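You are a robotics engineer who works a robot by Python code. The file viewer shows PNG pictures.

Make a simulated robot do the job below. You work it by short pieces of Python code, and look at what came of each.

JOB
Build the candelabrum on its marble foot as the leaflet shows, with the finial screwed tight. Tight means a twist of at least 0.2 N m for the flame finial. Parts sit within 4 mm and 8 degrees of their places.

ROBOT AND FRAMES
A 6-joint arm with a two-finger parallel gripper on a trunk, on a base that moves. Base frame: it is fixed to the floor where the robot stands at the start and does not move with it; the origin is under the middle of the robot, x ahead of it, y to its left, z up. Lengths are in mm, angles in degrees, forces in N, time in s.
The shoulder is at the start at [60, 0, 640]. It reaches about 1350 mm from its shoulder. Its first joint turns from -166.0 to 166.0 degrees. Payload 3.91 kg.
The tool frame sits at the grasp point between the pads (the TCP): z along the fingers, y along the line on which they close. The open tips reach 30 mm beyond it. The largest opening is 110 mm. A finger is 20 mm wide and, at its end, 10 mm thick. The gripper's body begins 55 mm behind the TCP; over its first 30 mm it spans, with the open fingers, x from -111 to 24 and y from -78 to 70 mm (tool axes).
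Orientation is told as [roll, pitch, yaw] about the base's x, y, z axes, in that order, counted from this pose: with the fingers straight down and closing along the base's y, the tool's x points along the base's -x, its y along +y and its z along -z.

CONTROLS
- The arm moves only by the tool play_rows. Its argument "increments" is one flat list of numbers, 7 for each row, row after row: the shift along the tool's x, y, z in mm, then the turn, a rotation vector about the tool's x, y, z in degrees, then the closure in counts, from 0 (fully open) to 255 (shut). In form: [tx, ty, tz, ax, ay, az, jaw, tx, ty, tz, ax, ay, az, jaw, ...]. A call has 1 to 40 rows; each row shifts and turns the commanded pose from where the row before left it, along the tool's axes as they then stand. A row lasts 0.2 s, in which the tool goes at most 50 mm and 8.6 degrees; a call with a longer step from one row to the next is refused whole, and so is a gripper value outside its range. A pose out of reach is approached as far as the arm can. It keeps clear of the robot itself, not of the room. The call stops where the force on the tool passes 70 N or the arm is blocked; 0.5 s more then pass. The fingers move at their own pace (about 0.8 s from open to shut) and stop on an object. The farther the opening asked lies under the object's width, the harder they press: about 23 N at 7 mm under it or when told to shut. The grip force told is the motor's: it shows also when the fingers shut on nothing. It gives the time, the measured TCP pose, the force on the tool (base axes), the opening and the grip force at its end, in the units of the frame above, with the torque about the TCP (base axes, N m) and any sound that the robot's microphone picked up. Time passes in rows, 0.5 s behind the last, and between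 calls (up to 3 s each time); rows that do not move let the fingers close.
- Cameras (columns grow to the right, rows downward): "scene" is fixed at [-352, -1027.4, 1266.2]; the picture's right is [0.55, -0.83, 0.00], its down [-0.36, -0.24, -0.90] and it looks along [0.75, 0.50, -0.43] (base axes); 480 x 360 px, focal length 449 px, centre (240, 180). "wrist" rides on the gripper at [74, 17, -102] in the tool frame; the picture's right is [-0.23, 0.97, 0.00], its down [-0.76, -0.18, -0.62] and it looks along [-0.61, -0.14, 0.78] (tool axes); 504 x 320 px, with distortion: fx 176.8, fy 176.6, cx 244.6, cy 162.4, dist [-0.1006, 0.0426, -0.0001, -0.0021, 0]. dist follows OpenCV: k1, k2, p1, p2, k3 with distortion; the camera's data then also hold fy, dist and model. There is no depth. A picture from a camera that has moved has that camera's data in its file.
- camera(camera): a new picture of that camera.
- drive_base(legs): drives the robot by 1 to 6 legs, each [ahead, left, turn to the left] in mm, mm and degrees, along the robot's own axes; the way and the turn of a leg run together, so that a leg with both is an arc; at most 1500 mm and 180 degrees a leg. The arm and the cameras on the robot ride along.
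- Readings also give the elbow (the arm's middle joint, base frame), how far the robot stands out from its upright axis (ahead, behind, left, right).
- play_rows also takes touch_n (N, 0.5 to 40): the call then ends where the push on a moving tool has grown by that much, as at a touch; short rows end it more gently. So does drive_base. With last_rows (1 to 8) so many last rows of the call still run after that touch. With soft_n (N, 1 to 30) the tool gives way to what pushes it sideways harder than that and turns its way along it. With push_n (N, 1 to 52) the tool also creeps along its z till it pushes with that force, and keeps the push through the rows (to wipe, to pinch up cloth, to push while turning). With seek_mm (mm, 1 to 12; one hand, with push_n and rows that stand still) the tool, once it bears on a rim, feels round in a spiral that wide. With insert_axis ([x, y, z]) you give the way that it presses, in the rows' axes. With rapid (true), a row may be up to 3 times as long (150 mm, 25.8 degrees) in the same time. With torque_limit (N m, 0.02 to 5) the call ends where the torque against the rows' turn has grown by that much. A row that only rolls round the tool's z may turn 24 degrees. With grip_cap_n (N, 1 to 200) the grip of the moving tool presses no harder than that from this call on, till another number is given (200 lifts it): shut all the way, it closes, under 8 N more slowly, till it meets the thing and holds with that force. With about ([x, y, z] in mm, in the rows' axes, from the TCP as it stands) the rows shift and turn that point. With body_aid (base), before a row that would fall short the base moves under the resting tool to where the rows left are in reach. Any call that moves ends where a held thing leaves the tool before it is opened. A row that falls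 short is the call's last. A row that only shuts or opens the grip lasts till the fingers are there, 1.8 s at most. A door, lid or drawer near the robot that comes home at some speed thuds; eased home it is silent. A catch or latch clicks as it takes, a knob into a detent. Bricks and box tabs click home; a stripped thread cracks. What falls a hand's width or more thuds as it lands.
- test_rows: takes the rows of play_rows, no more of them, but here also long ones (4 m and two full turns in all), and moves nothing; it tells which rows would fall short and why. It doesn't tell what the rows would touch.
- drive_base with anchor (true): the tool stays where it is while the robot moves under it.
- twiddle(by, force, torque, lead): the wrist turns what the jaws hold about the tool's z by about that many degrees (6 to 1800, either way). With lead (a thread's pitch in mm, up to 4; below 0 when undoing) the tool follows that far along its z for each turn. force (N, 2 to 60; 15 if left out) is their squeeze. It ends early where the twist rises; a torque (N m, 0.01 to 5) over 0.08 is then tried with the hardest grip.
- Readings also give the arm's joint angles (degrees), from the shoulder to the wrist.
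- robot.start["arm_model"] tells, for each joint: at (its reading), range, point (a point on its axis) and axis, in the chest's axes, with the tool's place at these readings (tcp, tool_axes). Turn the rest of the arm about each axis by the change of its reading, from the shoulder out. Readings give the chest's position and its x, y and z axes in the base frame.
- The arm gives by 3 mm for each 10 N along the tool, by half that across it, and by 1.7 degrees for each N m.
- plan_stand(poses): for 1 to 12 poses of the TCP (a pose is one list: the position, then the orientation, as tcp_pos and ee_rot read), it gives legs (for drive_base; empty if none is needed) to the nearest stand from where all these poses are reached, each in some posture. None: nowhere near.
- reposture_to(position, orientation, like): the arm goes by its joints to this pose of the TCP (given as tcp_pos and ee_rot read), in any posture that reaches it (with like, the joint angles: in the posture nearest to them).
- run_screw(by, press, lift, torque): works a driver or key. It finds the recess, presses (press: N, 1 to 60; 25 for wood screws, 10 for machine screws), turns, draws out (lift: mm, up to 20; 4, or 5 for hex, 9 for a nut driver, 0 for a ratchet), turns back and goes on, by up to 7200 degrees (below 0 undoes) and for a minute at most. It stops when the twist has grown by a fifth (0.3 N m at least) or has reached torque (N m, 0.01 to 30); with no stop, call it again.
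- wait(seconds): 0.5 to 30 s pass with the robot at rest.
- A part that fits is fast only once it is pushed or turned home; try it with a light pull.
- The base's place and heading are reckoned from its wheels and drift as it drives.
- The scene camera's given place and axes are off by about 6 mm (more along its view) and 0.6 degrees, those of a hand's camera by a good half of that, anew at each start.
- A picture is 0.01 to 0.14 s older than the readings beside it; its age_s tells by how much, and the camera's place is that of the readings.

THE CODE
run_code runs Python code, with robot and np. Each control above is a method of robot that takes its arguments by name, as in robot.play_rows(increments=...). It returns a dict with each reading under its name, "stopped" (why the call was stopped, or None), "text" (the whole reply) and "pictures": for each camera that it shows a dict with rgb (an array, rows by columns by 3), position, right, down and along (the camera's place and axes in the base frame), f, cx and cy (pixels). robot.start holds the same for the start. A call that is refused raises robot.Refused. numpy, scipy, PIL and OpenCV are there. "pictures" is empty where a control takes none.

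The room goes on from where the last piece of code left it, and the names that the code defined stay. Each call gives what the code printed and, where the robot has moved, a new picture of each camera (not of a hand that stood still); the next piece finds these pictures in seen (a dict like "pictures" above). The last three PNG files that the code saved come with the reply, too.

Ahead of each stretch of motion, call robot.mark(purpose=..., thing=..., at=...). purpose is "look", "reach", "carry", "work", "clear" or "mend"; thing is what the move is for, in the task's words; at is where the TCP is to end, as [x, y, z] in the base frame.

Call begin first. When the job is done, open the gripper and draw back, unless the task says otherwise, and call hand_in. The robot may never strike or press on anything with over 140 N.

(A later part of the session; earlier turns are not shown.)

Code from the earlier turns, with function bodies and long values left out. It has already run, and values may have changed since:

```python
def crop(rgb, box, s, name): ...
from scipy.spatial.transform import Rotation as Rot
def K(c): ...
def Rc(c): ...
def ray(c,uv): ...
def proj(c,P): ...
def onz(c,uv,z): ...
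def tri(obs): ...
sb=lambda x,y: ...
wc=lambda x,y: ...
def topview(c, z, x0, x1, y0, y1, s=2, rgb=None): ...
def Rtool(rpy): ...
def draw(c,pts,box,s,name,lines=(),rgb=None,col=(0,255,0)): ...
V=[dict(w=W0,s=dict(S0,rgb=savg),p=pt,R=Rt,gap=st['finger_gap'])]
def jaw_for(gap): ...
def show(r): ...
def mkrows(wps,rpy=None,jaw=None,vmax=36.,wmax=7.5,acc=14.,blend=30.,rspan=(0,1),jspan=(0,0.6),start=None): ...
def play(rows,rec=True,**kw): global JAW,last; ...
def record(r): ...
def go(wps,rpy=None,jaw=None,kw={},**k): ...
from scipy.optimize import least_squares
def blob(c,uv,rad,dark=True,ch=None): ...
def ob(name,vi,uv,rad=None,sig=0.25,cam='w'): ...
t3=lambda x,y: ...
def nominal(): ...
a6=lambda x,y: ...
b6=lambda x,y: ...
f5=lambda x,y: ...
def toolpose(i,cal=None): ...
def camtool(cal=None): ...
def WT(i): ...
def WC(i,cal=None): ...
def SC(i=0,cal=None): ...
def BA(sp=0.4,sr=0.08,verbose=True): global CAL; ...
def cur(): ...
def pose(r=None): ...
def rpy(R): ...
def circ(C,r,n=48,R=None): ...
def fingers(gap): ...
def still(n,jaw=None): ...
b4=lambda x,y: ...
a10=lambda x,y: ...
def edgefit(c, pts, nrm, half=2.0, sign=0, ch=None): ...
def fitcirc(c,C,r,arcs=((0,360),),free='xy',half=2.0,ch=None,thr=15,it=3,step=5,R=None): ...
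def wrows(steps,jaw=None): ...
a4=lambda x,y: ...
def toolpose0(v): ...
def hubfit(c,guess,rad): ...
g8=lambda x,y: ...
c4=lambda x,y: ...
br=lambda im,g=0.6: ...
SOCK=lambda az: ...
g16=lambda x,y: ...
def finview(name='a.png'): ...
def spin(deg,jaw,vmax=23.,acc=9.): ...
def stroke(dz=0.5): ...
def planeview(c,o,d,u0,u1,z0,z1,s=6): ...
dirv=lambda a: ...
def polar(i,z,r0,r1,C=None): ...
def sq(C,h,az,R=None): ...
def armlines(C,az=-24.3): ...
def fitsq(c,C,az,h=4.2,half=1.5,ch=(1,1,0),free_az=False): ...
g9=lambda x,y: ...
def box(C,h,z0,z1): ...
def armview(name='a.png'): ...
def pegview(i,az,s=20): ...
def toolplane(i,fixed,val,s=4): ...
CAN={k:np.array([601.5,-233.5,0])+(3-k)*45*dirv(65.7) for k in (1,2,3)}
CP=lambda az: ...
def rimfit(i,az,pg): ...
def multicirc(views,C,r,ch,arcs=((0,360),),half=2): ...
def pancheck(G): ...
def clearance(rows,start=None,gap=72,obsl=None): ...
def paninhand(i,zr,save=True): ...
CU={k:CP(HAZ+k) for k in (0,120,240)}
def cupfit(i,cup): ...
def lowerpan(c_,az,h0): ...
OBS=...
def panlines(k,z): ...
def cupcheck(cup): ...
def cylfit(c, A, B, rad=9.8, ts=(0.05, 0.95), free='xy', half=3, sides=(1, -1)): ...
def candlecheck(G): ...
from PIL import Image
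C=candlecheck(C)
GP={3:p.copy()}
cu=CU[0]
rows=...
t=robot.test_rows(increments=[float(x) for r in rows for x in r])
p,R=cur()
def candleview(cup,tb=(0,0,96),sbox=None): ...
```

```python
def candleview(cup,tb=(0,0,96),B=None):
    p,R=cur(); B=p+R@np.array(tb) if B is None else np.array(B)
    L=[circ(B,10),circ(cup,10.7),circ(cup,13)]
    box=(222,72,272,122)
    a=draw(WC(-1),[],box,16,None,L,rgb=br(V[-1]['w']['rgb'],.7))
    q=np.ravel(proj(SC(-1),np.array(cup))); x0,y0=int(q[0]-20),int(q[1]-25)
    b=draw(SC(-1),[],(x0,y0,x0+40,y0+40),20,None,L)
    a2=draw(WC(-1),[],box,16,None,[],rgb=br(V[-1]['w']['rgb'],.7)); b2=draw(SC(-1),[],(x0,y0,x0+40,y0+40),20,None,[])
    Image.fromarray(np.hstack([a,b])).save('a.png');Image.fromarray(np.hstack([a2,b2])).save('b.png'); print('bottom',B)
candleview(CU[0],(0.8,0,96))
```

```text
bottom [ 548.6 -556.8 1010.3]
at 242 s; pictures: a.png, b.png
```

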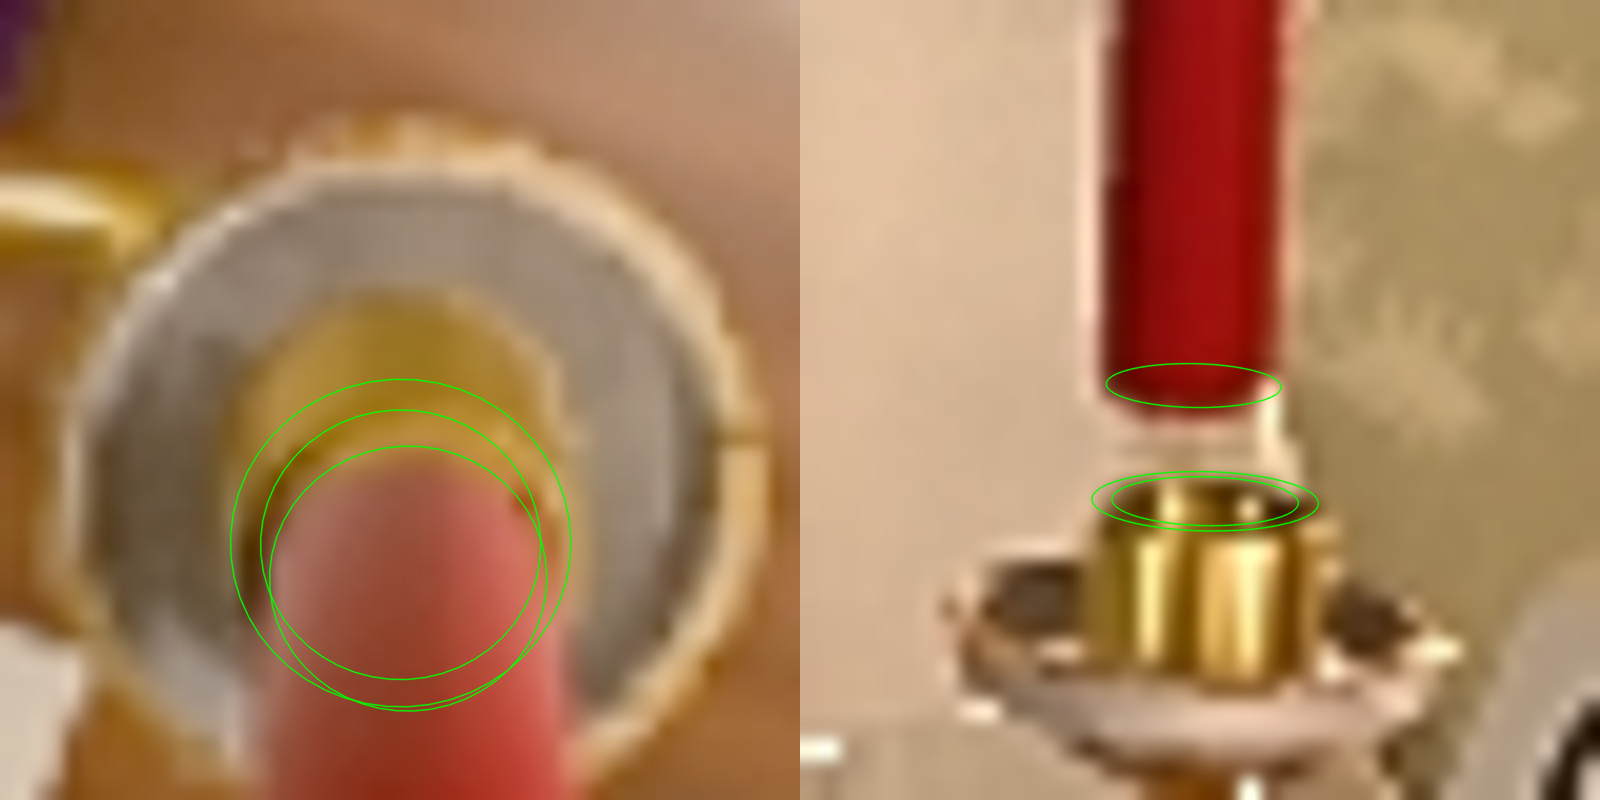

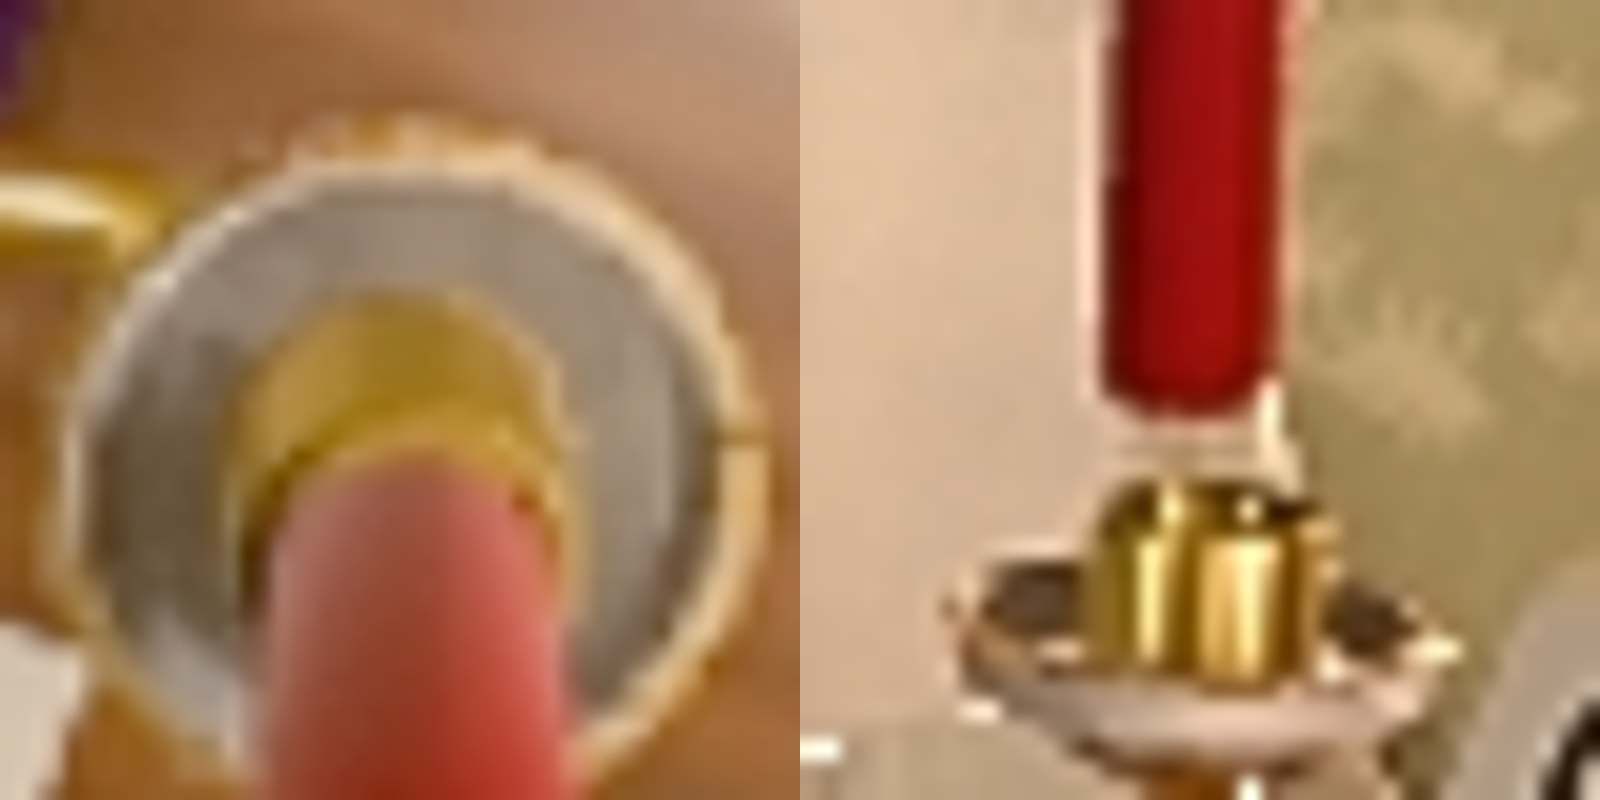

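```python
def cylfit2(c,A,B,rad,ch,half=2.5,thr=8,tilt=True):
    A=np.array(A,float);B=np.array(B,float); T=np.linspace(0,1,30)
    def sil(A,B,rad):
        P=A+T[:,None]*(B-A); ax=(B-A)/np.linalg.norm(B-A)
        v=c['position']-P; v-=np.outer(v@ax,ax); D=np.linalg.norm(v,axis=1)[:,None]; v/=D; w=np.cross(ax,v)
        return np.vstack([P+rad*(rad/D*v+sg*np.sqrt(1-(rad/D)**2)*w) for sg in (1,-1)]),np.vstack([P,P]),w[0]
    x=np.array([0,0,rad]);w=sil(A,B,rad)[2]
    for _ in range(4):
        S,P,_w=sil(A+x[0]*w,B+x[1]*w,x[2]); q=proj(c,S); tg=proj(c,S+0.01*(B-A))-q; n=np.c_[tg[:,1],-tg[:,0]]; n/=np.linalg.norm(n,axis=1)[:,None]
        n*=np.sign(((q-proj(c,P))*n).sum(1))[:,None]
        e,s=edgefit(c,q,n,half,ch=ch); ok=s>thr
        so=least_squares(lambda y:np.r_[((proj(c,sil(A+y[0]*w,B+y[1]*w,y[2])[0])-e)*n).sum(1)[ok],(0 if tilt else 5)*np.ones(20)*(y[0]-y[1])],x,loss='soft_l1',f_scale=.3);x=so.x
    return x,w,round(float(np.std(so.fun)),2),int(ok.sum())
def candlemeas(cup,tb=(0.8,0,97.3)):
    p,R=cur(); T=lambda z:p+R@np.array([tb[0],tb[1],z]); B=T(tb[2])
    s=cylfit2(SC(-1),T(tb[2]-4),T(38),10,(0,1,.5)); print('scene candle',s)
    sc=cylfit2(SC(-1),cup-[0,0,2],cup-[0,0,14],13,(0,-1,1.3),tilt=False,half=1.5); print('scene cup',sc)
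    w=cylfit2(WC(-1),T(tb[2]-4),T(55),10,(-1,1.5,0),thr=5); print('wrist candle',w)
    yw=rpy(R)[2]-13
    e=fitcirc(WC(-1),B,10,((yw+100,yw+260),),'xy',ch=(-.5,1.5,-1),half=2.5,thr=5); print('wrist end',e, 'nominal',B)
    A=np.array([s[1][:2],w[1][:2]]); d=np.linalg.solve(A,[s[0][0],w[0][0]]); print('bottom by outlines',B[:2]+d,'cup',cup)
    return np.r_[B[:2]+d,B[2]]
B=candlemeas(CU[0]); candleview(CU[0],B=B)
```

```text
scene candle (array([-1.15, -0.74,  9.78]), array([ 0.46, -0.89,  0.  ]), 0.14, 60)
scene cup (array([-0.31, -0.31, 12.53]), array([-0.46,  0.89,  0.  ]), 0.25, 60)
wrist candle (array([ 1.13, -0.83, 10.28]), array([-1.  ,  0.02,  0.  ]), 0.69, 60)
wrist end (array([ 548.67, -557.9 , 1009.  ,   10.  ]), 0.3, 32) nominal [ 548.6  -556.81 1009.  ]
bottom by outlines [ 547.49 -556.09] cup [ 548.  -559.2  997.3]
bottom [ 547.49 -556.09 1009.  ]
at 242 s; pictures: a.png, b.png
```

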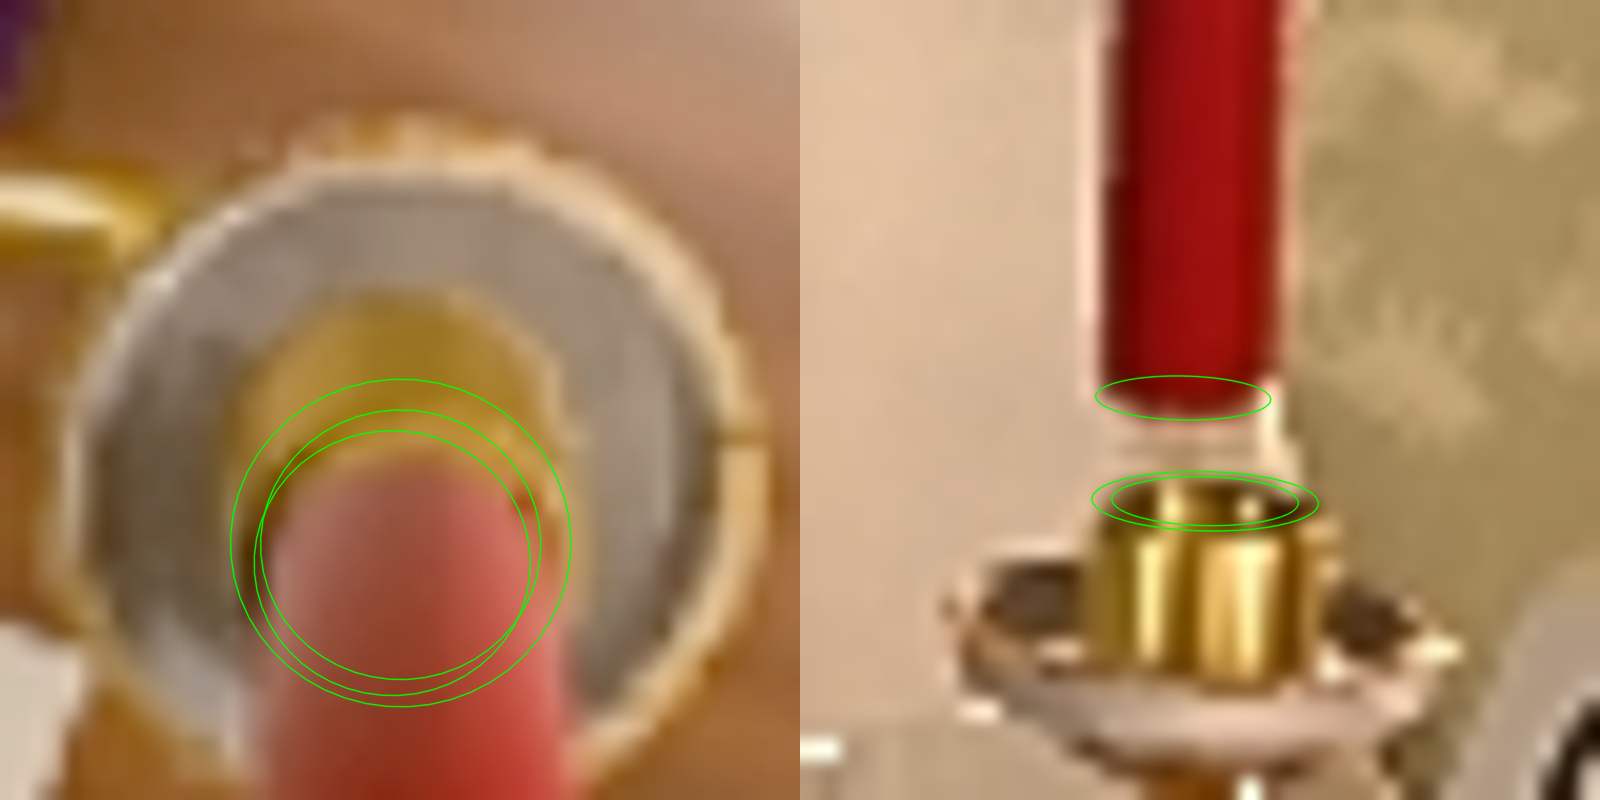

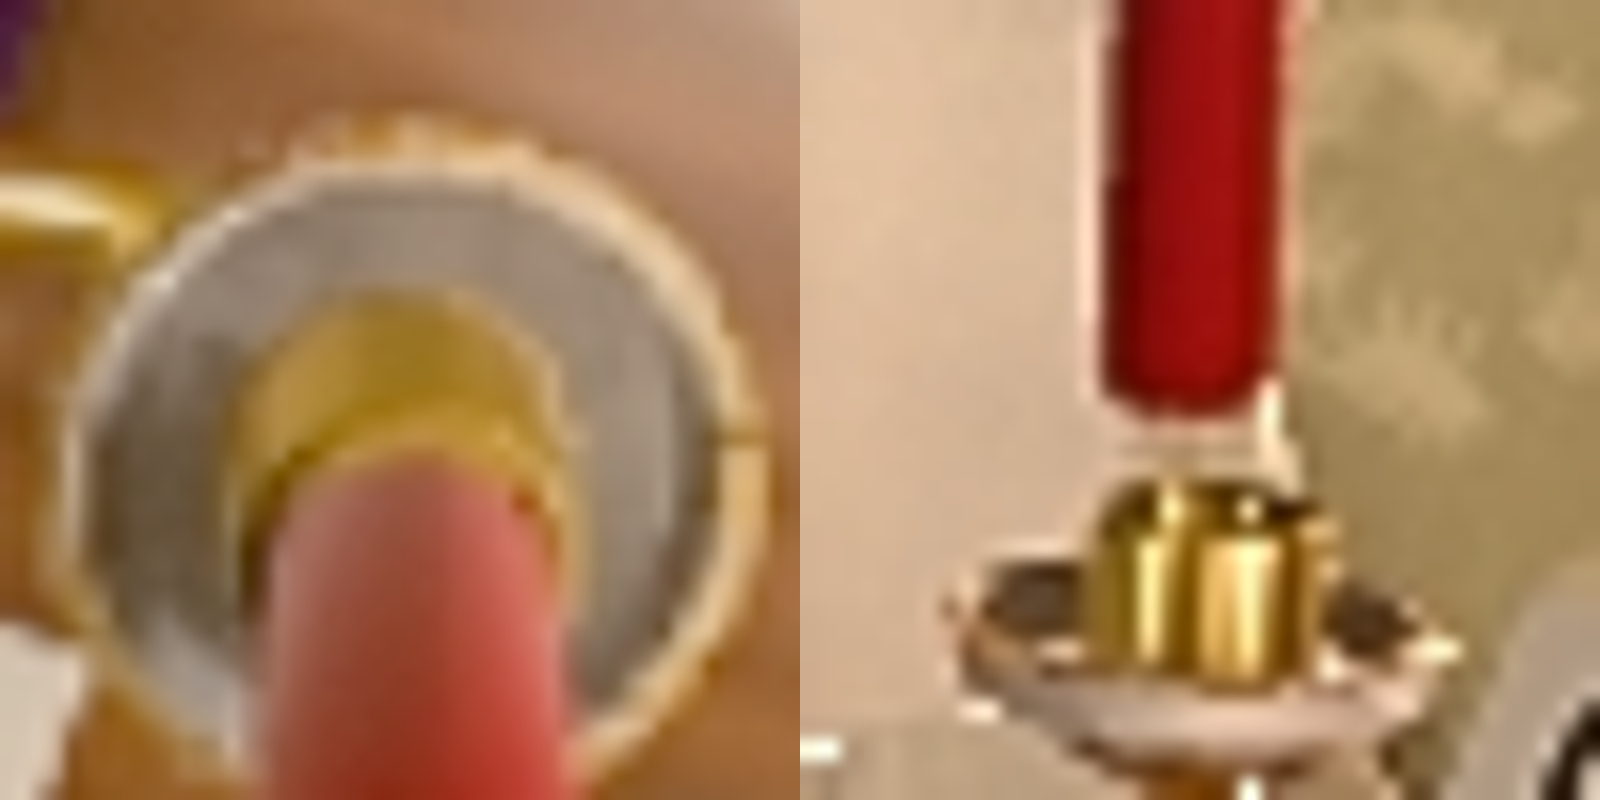

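```python
play(wrows([[-0.3,-1.2,-4],[-0.2,-1.0,-4]])+still(1))
p,R=cur(); print(p,rpy(R))
B=candlemeas(CU[0]); candleview(CU[0],(0.8,0,97.3))
```

```text
t 242.9 p [547.9, -558.9, 1097.0] rot [-0.2, 0.0, -80.1] F [0.3, 0.0, 0.0] M [0.0, -0.02, -0.01] gap 19.6 18.3 stop None J [48.9, 15.1, 0.0, 68.7, -0.1, 96.1, 31.3]
   > joints allow a turn about the tool's z of: [140.0, -200.0]
view 66
[ 547.96 -559.09 1097.04] [ -0.2    0.04 -80.18]
scene candle (array([ 0.57, -0.17,  9.77]), array([ 0.46, -0.89, -0.  ]), 0.09, 60)
scene cup (array([-0.3 , -0.3 , 12.47]), array([-0.46,  0.89,  0.  ]), 0.17, 58)
wrist candle (array([ 0.8 , -0.19, 10.44]), array([-1.  ,  0.02,  0.  ]), 0.62, 59)
wrist end (array([ 547.71, -559.29,  999.74,   10.  ]), 0.57, 32) nominal [ 547.47 -558.29  999.74]
bottom by outlines [ 546.65 -559.36] cup [ 548.  -559.2  997.3]
bottom [ 547.47 -558.29  999.74]
at 243 s; pictures: scene, wrist, a.png, b.png
```

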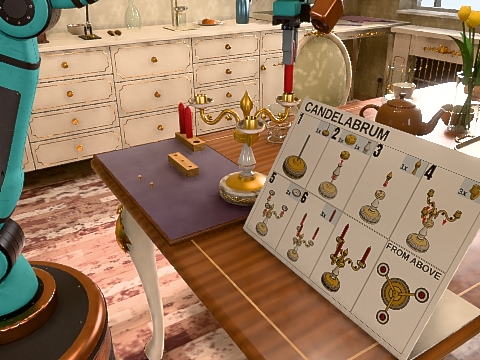

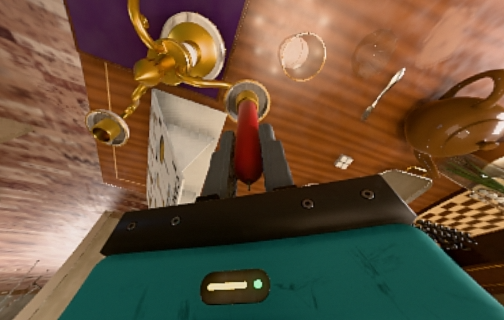

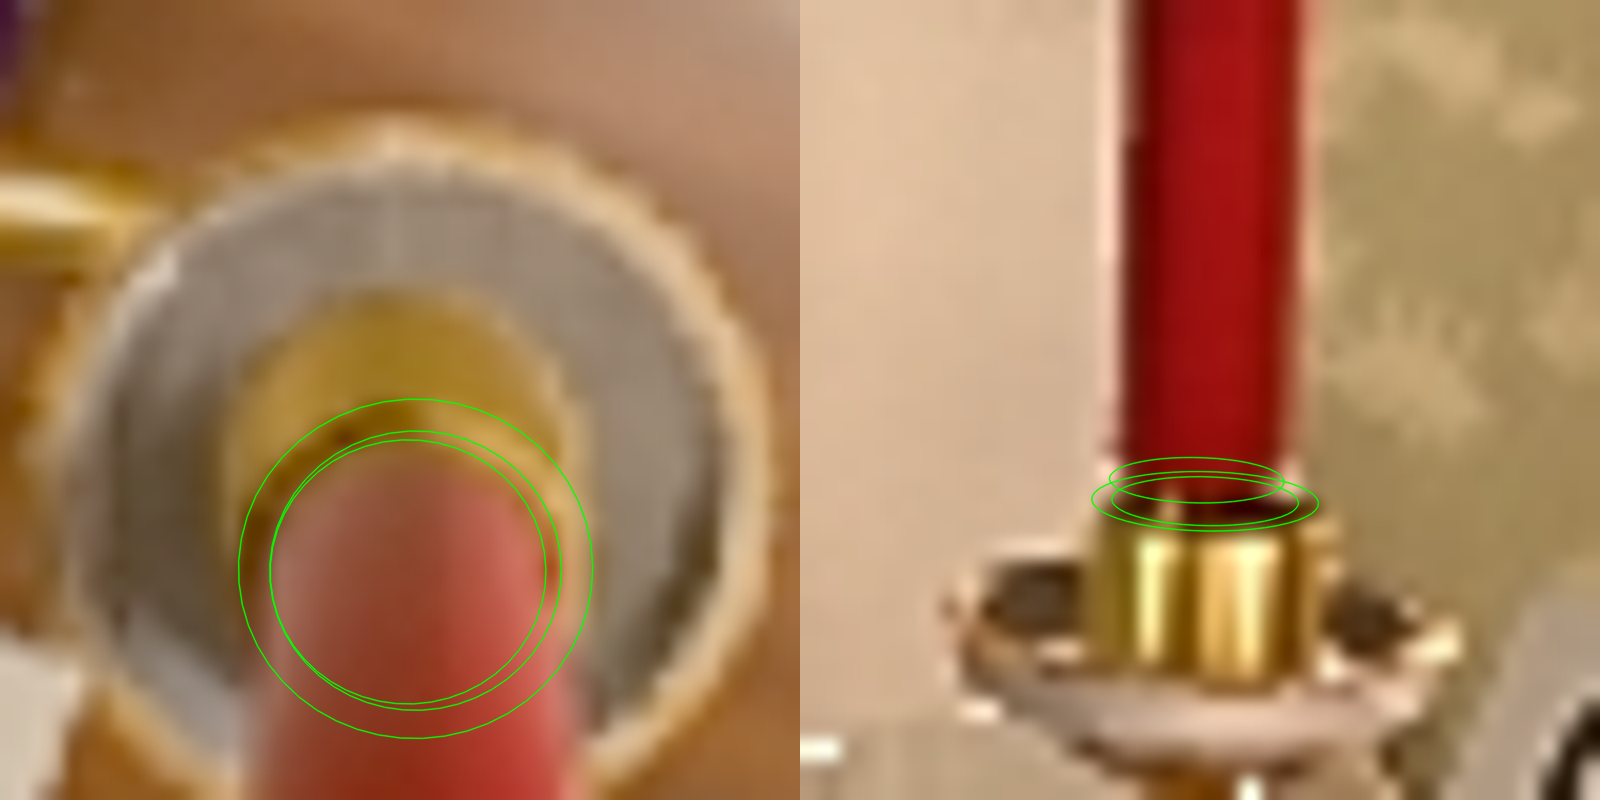

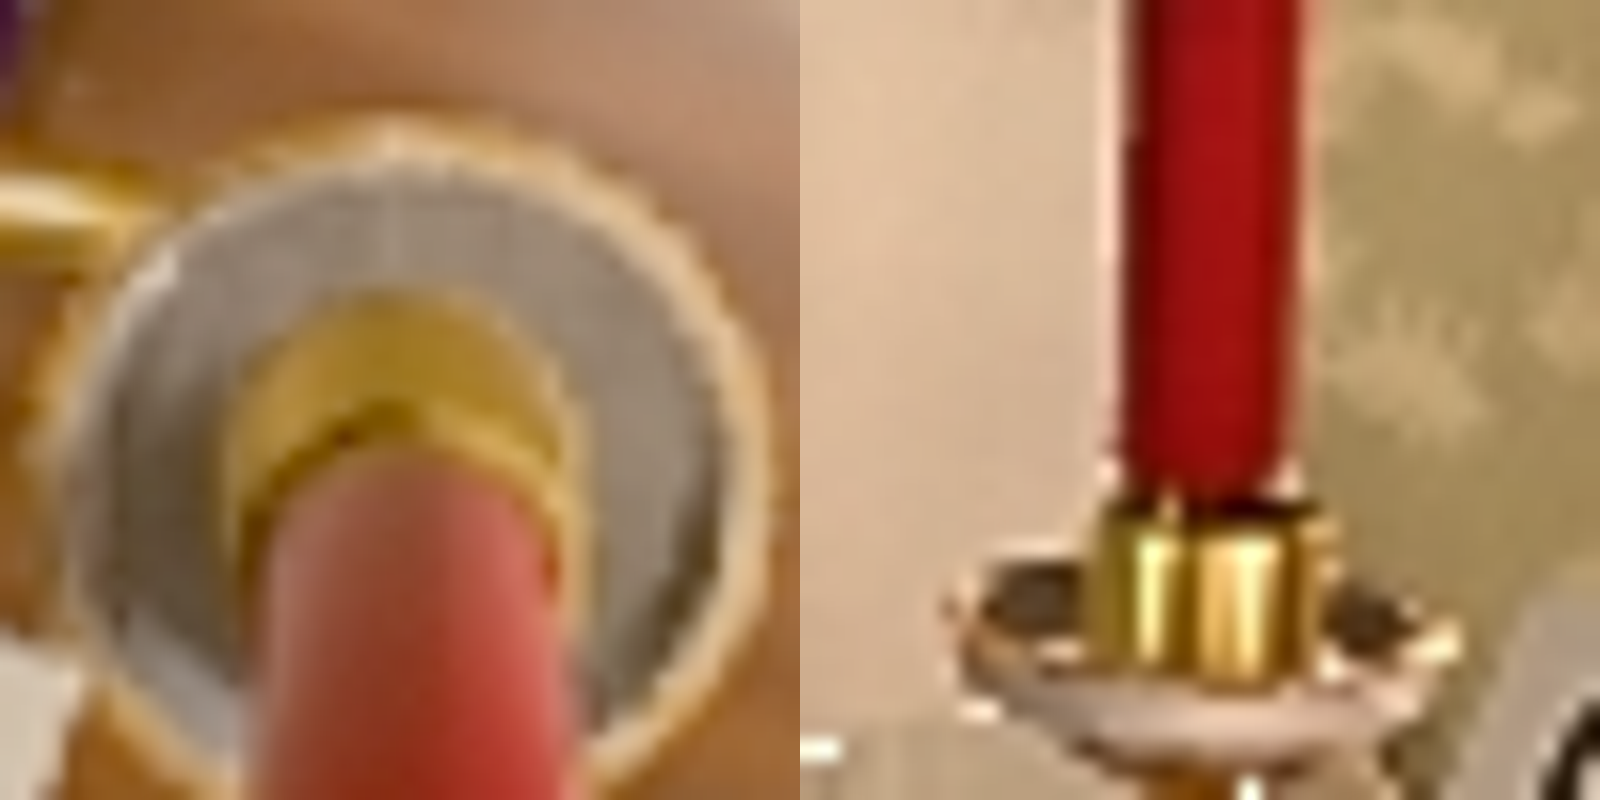

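```python
play(wrows([[0,-0.1,-3],[-0.1,0,-4],[-0.1,0,-4],[-0.1,0,-4],[-0.1,0,-3]]+[[0,0,-2]]*8),touch_n=3.5)
p,R=cur(); print(p,rpy(R)); candleview(CU[0],(0.4,0,97.3))
```

```text
t 245.9 p [547.1, -559.9, 1070.0] rot [-0.1, -0.1, -80.1] F [1.8, -0.4, -0.6] M [-0.03, -0.05, 0.01] gap 19.6 18.0 stop stopped in row 12: the force on the tool changed by as much as was asked; the commanded pose now lies on the row's line, as far along as the tool got J [49.0, 14.5, 0.0, 72.3, -0.1, 92.9, 31.3]
   > joints allow a turn about the tool's z of: [140.0, -200.0]
   > stopped in row 12: the force on the tool changed by as much as was asked; the commanded pose now lies on the row's line, as far along as the tool got
view 67
[ 547.59 -560.04 1069.41] [ -0.08  -0.09 -80.17]
bottom [ 547.41 -559.82  972.11]
at 246 s; pictures: scene, wrist, a.png, b.png
```

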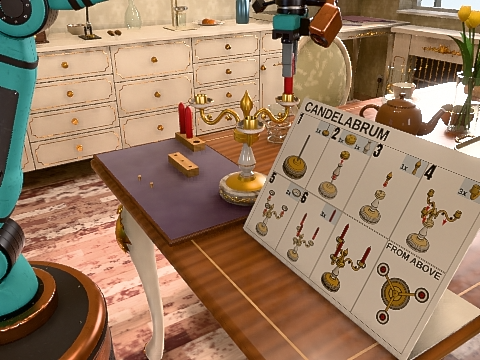

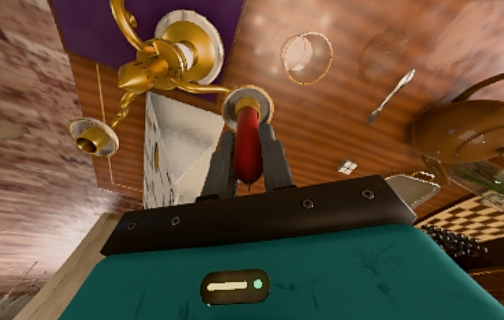

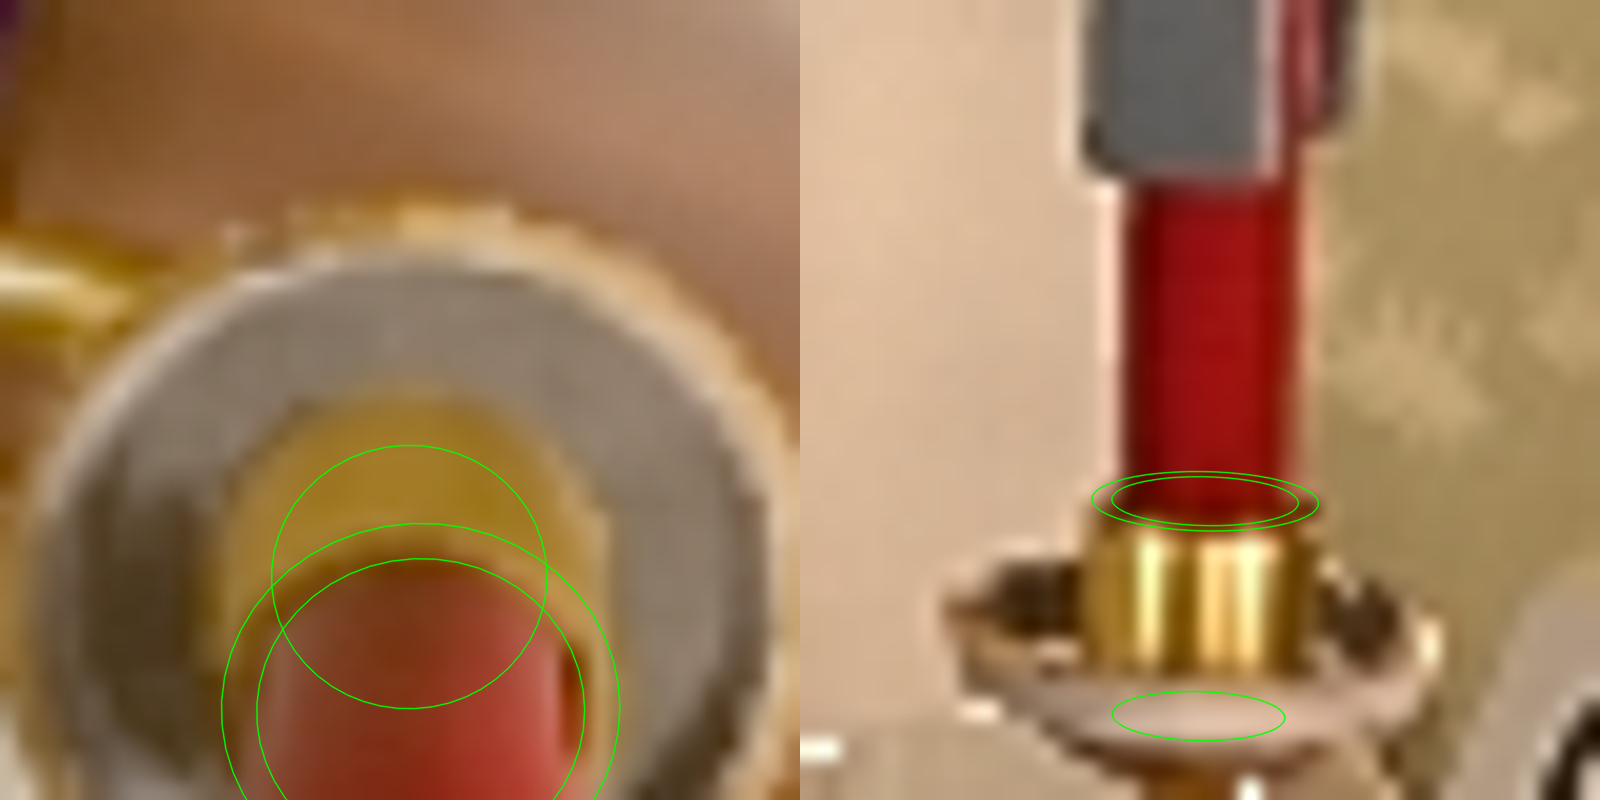

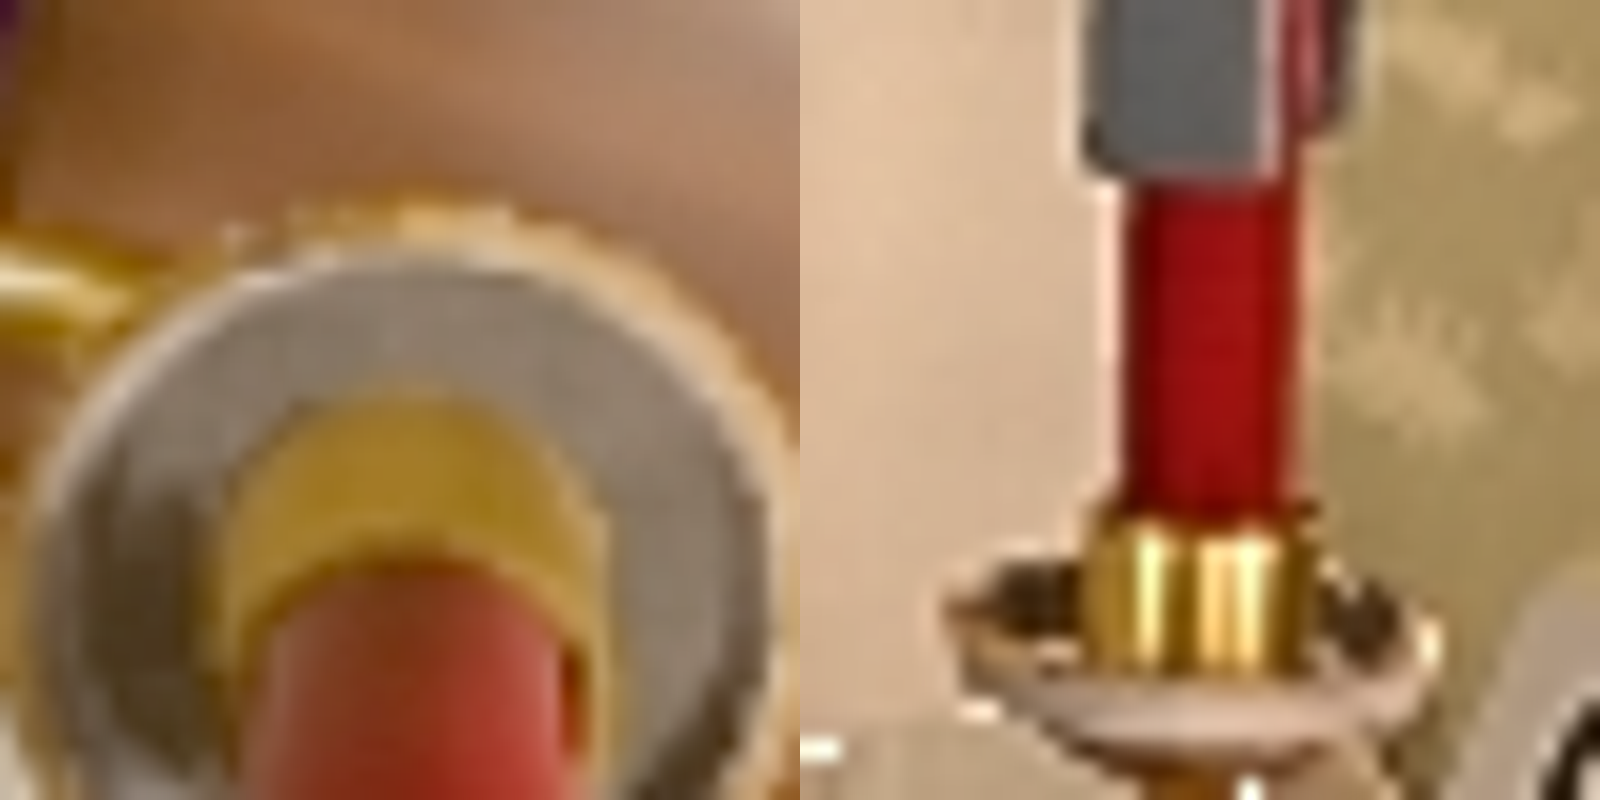

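```python
print(OBS)
OB=[OBS[0],OBS[1]]+list(OBS[3:])
PLACED=[(CU[0][:2],10,1101)]
st_=cur();p=st_[0]
robot.mark(purpose='clear',thing='first candle',at=[float(p[0]),float(p[1]),1145])
play(still(1,jaw_for(40)),rec=False)
G=CAN[2]+np.array([0.4,0,0])
rows=mkrows([[p[0],p[1],1160],[580,-400,1135],[G[0],G[1],1010],[G[0],G[1],918]],[0,0,-80],blend=[30,60,55],start=st_)
print(len(rows),clearance(rows,start=st_,gap=40,obsl=OB+PLACED))
```

```text
[(array([ 638.54, -151.47]), 10, 900), (array([ 620.02, -192.49]), 10, 900), (array([ 601.5, -233.5]), 10, 900), (array([ 440.7, -515. ]), 14, 1023), (array([ 452, -647]), 6, 1025), (array([ 440, -675]), 6, 1025), (array([ 425, -710]), 6, 1025), (array([ 548.18, -558.64]), 16, 1002), (array([ 424.76, -400.1 ]), 16, 1002), (array([ 349.17, -586.26]), 16, 1002)]
t 246.5 p [548.1, -559.9, 1070.4] rot [-0.2, -0.1, -80.1] F [0.6, 0.4, -0.6] M [0.01, -0.01, -0.01] gap 40.4 0.1 stop None J [49.0, 14.5, 0.0, 72.3, -0.1, 93.0, 31.2]
   > mean force: [0.3, -0.03, -0.54]
   > joints allow a turn about the tool's z of: [140.0, -200.0]
19 [9, 9, 13, 28, 40, 65, 83, 76, 77, 85, 101, 124, 133, 108, 83, 54, 24, 10, 10]
at 247 s; pictures: scene, wrist
```

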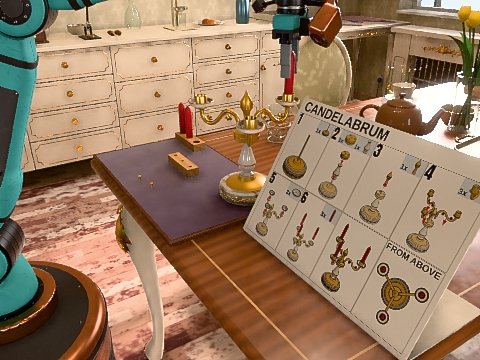

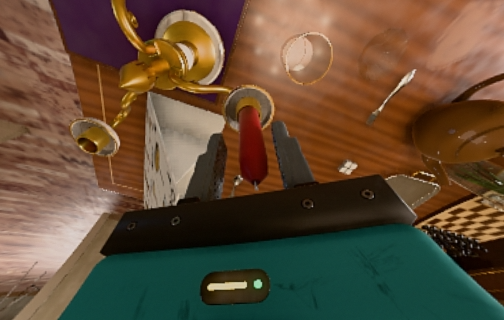

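```python
robot.mark(purpose='reach',thing='second candle',at=[float(G[0]),float(G[1]),868])
play(rows+still(1))
print(cur()[0],rpy(cur()[1]))
C=candlecheck(G)
Image.fromarray(V[-1]['s']['rgb']).crop((160,30,330,220)).resize((1020,1140),Image.BICUBIC).save('s.png')
```

```text
t 251.0 p [620.0, -191.4, 916.4] rot [0.2, 0.0, -79.8] F [-0.3, -0.3, -0.1] M [0.02, 0.03, -0.02] gap 40.4 0.0 stop None J [19.0, 0.2, 0.0, 105.9, 0.0, 73.6, 60.7]
   > joints allow a turn about the tool's z of: [110.0, -230.0]
view 68
[ 619.61 -191.96  916.99] [  0.13  -0.03 -79.81]
(array([ 620.9 , -192.49,  790.  ]), array([ 620.9 , -192.49,  876.  ]), np.float64(9.46), 0.53, 59)
foot (array([ 621.58, -192.24,  790.  ,    9.8 ]), 0.36, 32)
at 251 s; pictures: scene, wrist, a.png, s.png
```

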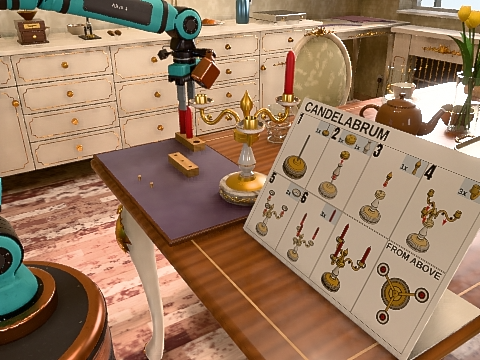

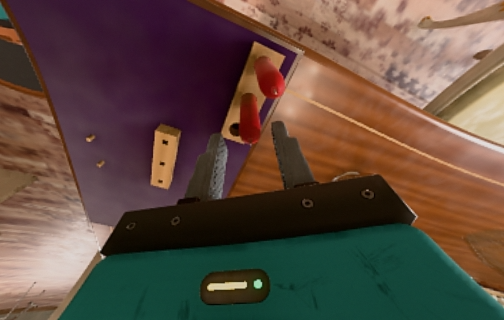

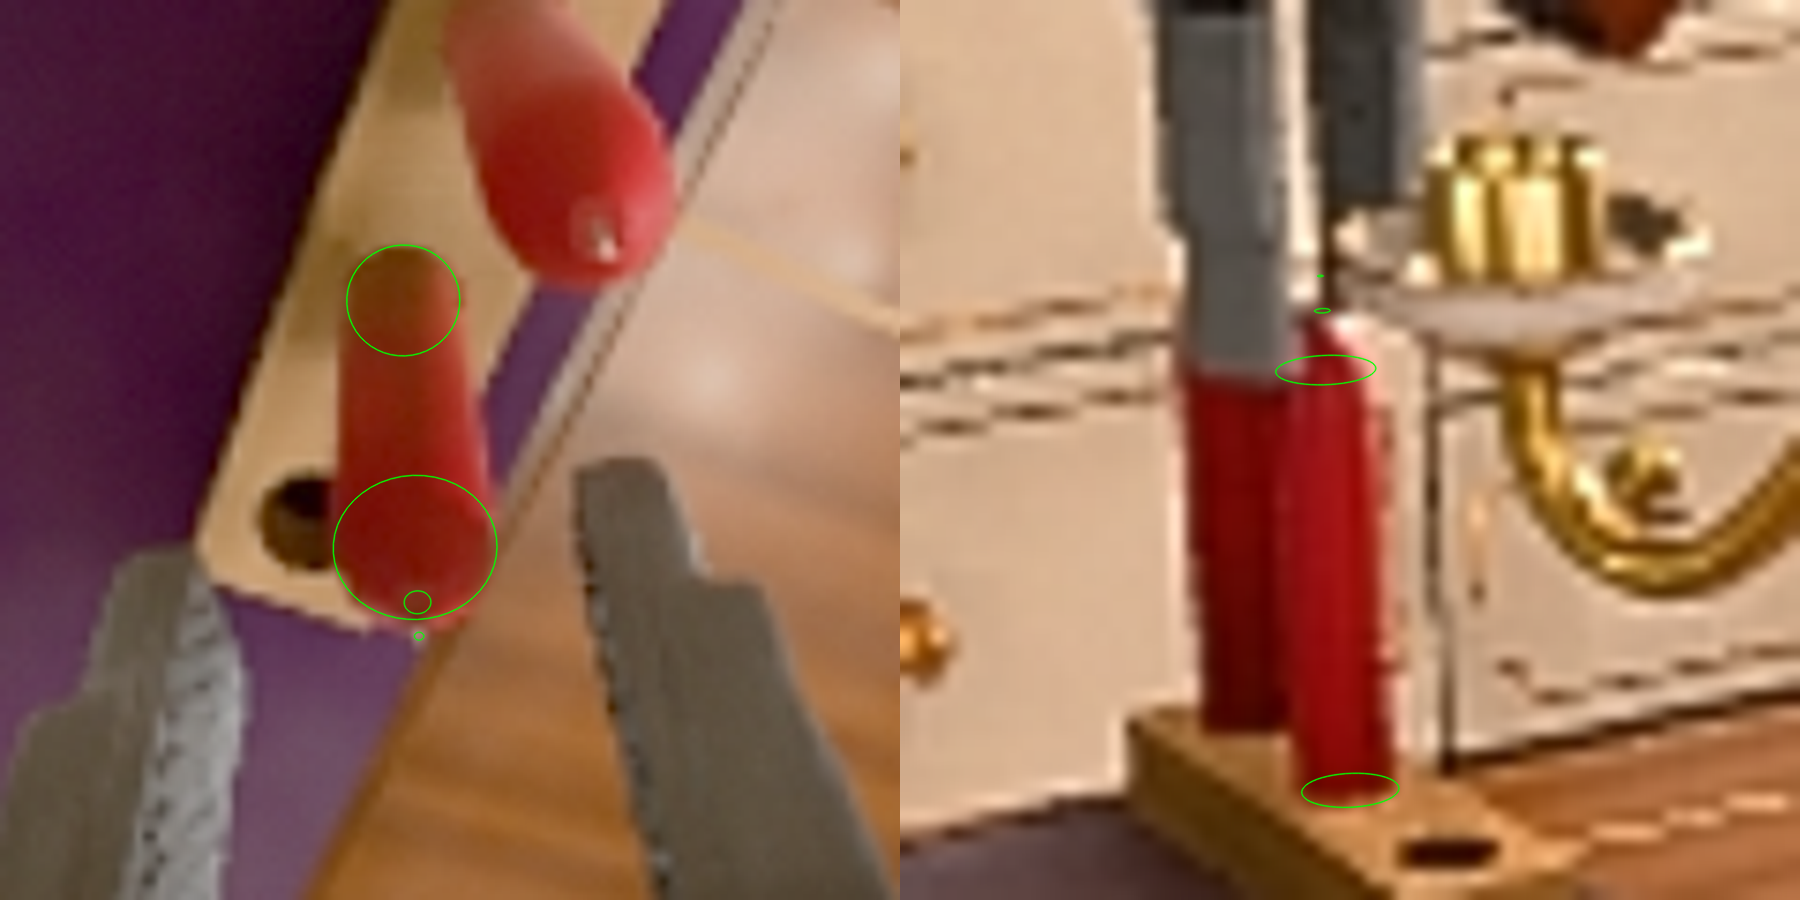

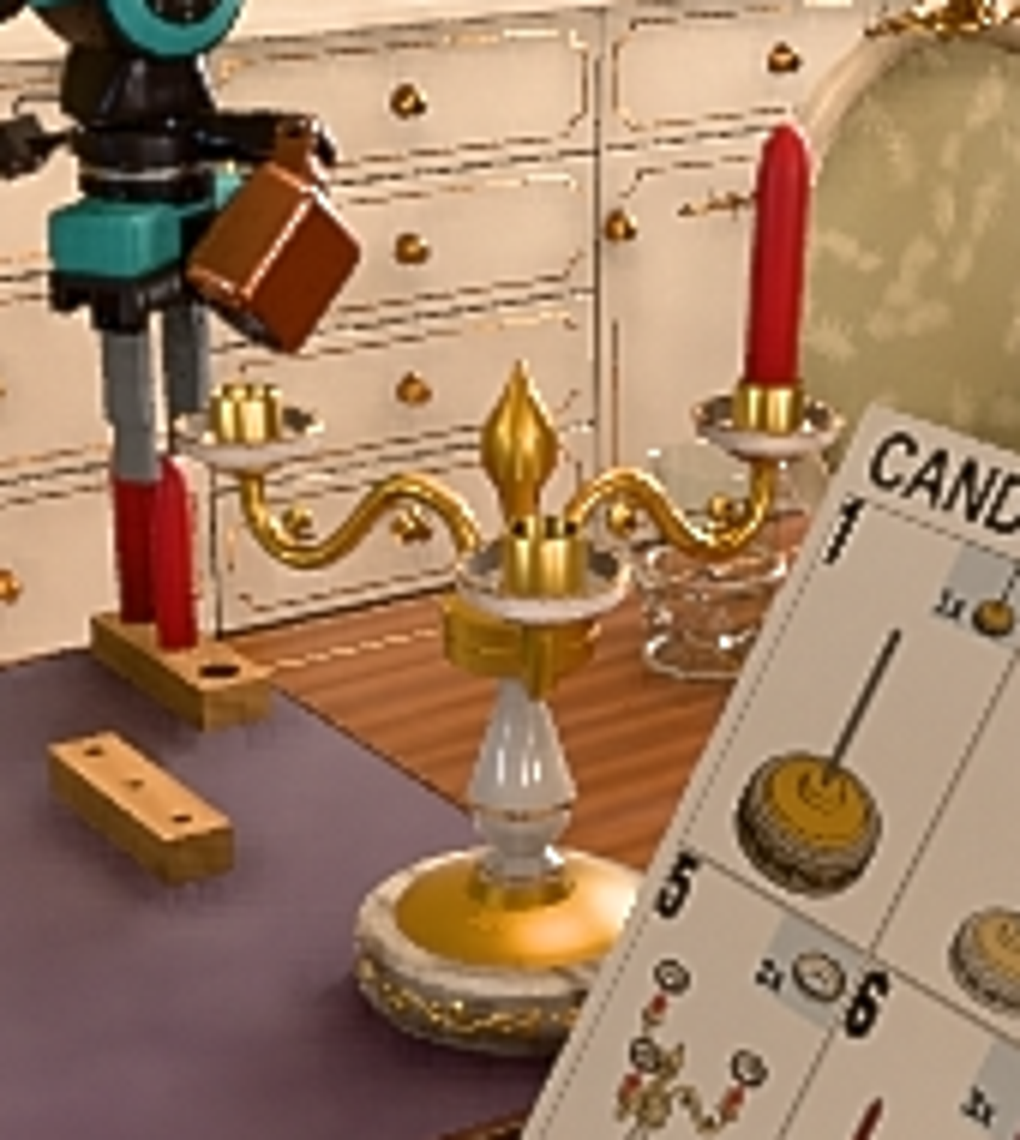

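```python
rows=mkrows([[620.6,-192.3,868]],[0,0,-80],vmax=16,acc=8,start=cur())
play(rows+still(1)+still(1,255),grip_cap_n=20)
p,R=cur(); print(p,rpy(R)); GP[2]=p.copy()
cu=CU[240]
rows=mkrows([[p[0],p[1],960],[520,-340,1150],[cu[0],cu[1],1150],[cu[0],cu[1],1104]],[0,0,-80],blend=[50,70,35],acc=10,start=cur())
print(len(rows),clearance(rows,start=cur(),gap=20,obsl=[OBS[0]]+list(OBS[3:])+PLACED))
def candleclear(rows,start,obsl):
    pp,RR=start;out=[]
    for row in rows:
        pp=pp+RR@np.array(row[:3]);RR=RR@Rot.from_rotvec(row[3:6],degrees=True).as_matrix();b=pp+RR@np.array([0,0,98])
        out.append(round(min(np.hypot(max(0,np.linalg.norm(b[:2]-xy)-r_-10),max(0,b[2]-top)) for xy,r_,top in obsl)))
    return out
print(candleclear(rows,cur(),[OBS[0]]+list(OBS[3:])+PLACED))
print(robot.test_rows(increments=[float(x) for r in rows for x in r])['text'])
```

```text
t 253.2 p [618.3, -194.1, 869.4] rot [-0.1, 0.1, -79.8] F [-0.1, 0.4, -0.5] M [0.02, 0.0, 0.01] gap 19.7 17.7 stop None J [19.1, 1.5, 0.0, 109.6, 0.1, 68.7, 60.7]
   > mean force: [-0.15, -0.1, 0.02]
   > joints allow a turn about the tool's z of: [110.0, -230.0]
view 69
[ 619.09 -193.43  869.13] [ -0.05   0.1  -79.79]
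23 [18, 18, 18, 33, 64, 98, 117, 124, 137, 129, 123, 116, 109, 105, 109, 105, 98, 99, 107, 113, 93, 78, 72]
[26, 26, 26, 31, 46, 68, 97, 128, 148, 126, 104, 83, 65, 55, 54, 40, 31, 38, 54, 45, 25, 10, 4]
every row is in reach
at 253 s; pictures: scene, wrist
```

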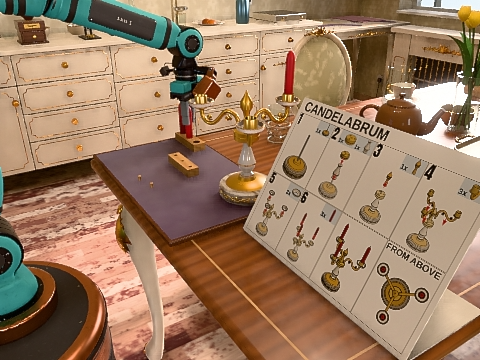

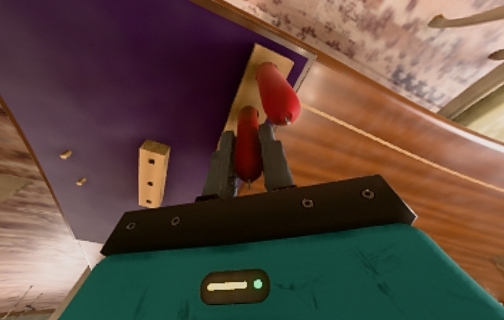

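```python
robot.mark(purpose='carry',thing='second candle',at=[float(cu[0]),float(cu[1]),1071])
rows=mkrows([[p[0],p[1],960],[520,-340,1150],[cu[0],cu[1]-0.5,1150],[cu[0],cu[1]-0.5,1105]],[0,0,-80],blend=[50,70,35],acc=10,start=cur())
play(rows+still(1))
p,R=cur(); print(p,rpy(R))
B=candlemeas(cu,(0.5,0,99.3)); candleview(cu,(0.5,0,99.3))
```

```text
t 258.3 p [348.8, -583.7, 1105.5] rot [-0.3, 0.2, -80.2] F [-0.6, -0.7, 0.1] M [0.0, -0.01, 0.02] gap 19.7 18.4 stop None J [63.7, 5.8, 0.0, 79.9, -0.2, 94.4, 16.5]
   > joints allow a turn about the tool's z of: [150.0, -180.0]
view 70
[ 348.61 -583.27 1105.26] [ -0.31   0.19 -80.23]
scene candle (array([ 0.1 , -0.03,  9.89]), array([ 0.54, -0.84, -0.01]), 0.42, 59)
scene cup (array([ 0.44,  0.44, 12.82]), array([-0.54,  0.84,  0.  ]), 0.3, 49)
wrist candle (array([-0.53,  0.1 , 10.13]), array([-1.  ,  0.02,  0.01]), 0.4, 60)
wrist end (array([ 348.4 , -584.  , 1005.96,   10.  ]), 0.85, 32) nominal [ 347.94 -582.54 1005.96]
bottom by outlines [ 348.48 -582.33] cup [ 347.9 -584.3  997.3]
bottom [ 347.94 -582.54 1005.96]
at 258 s; pictures: scene, wrist, a.png, b.png
```

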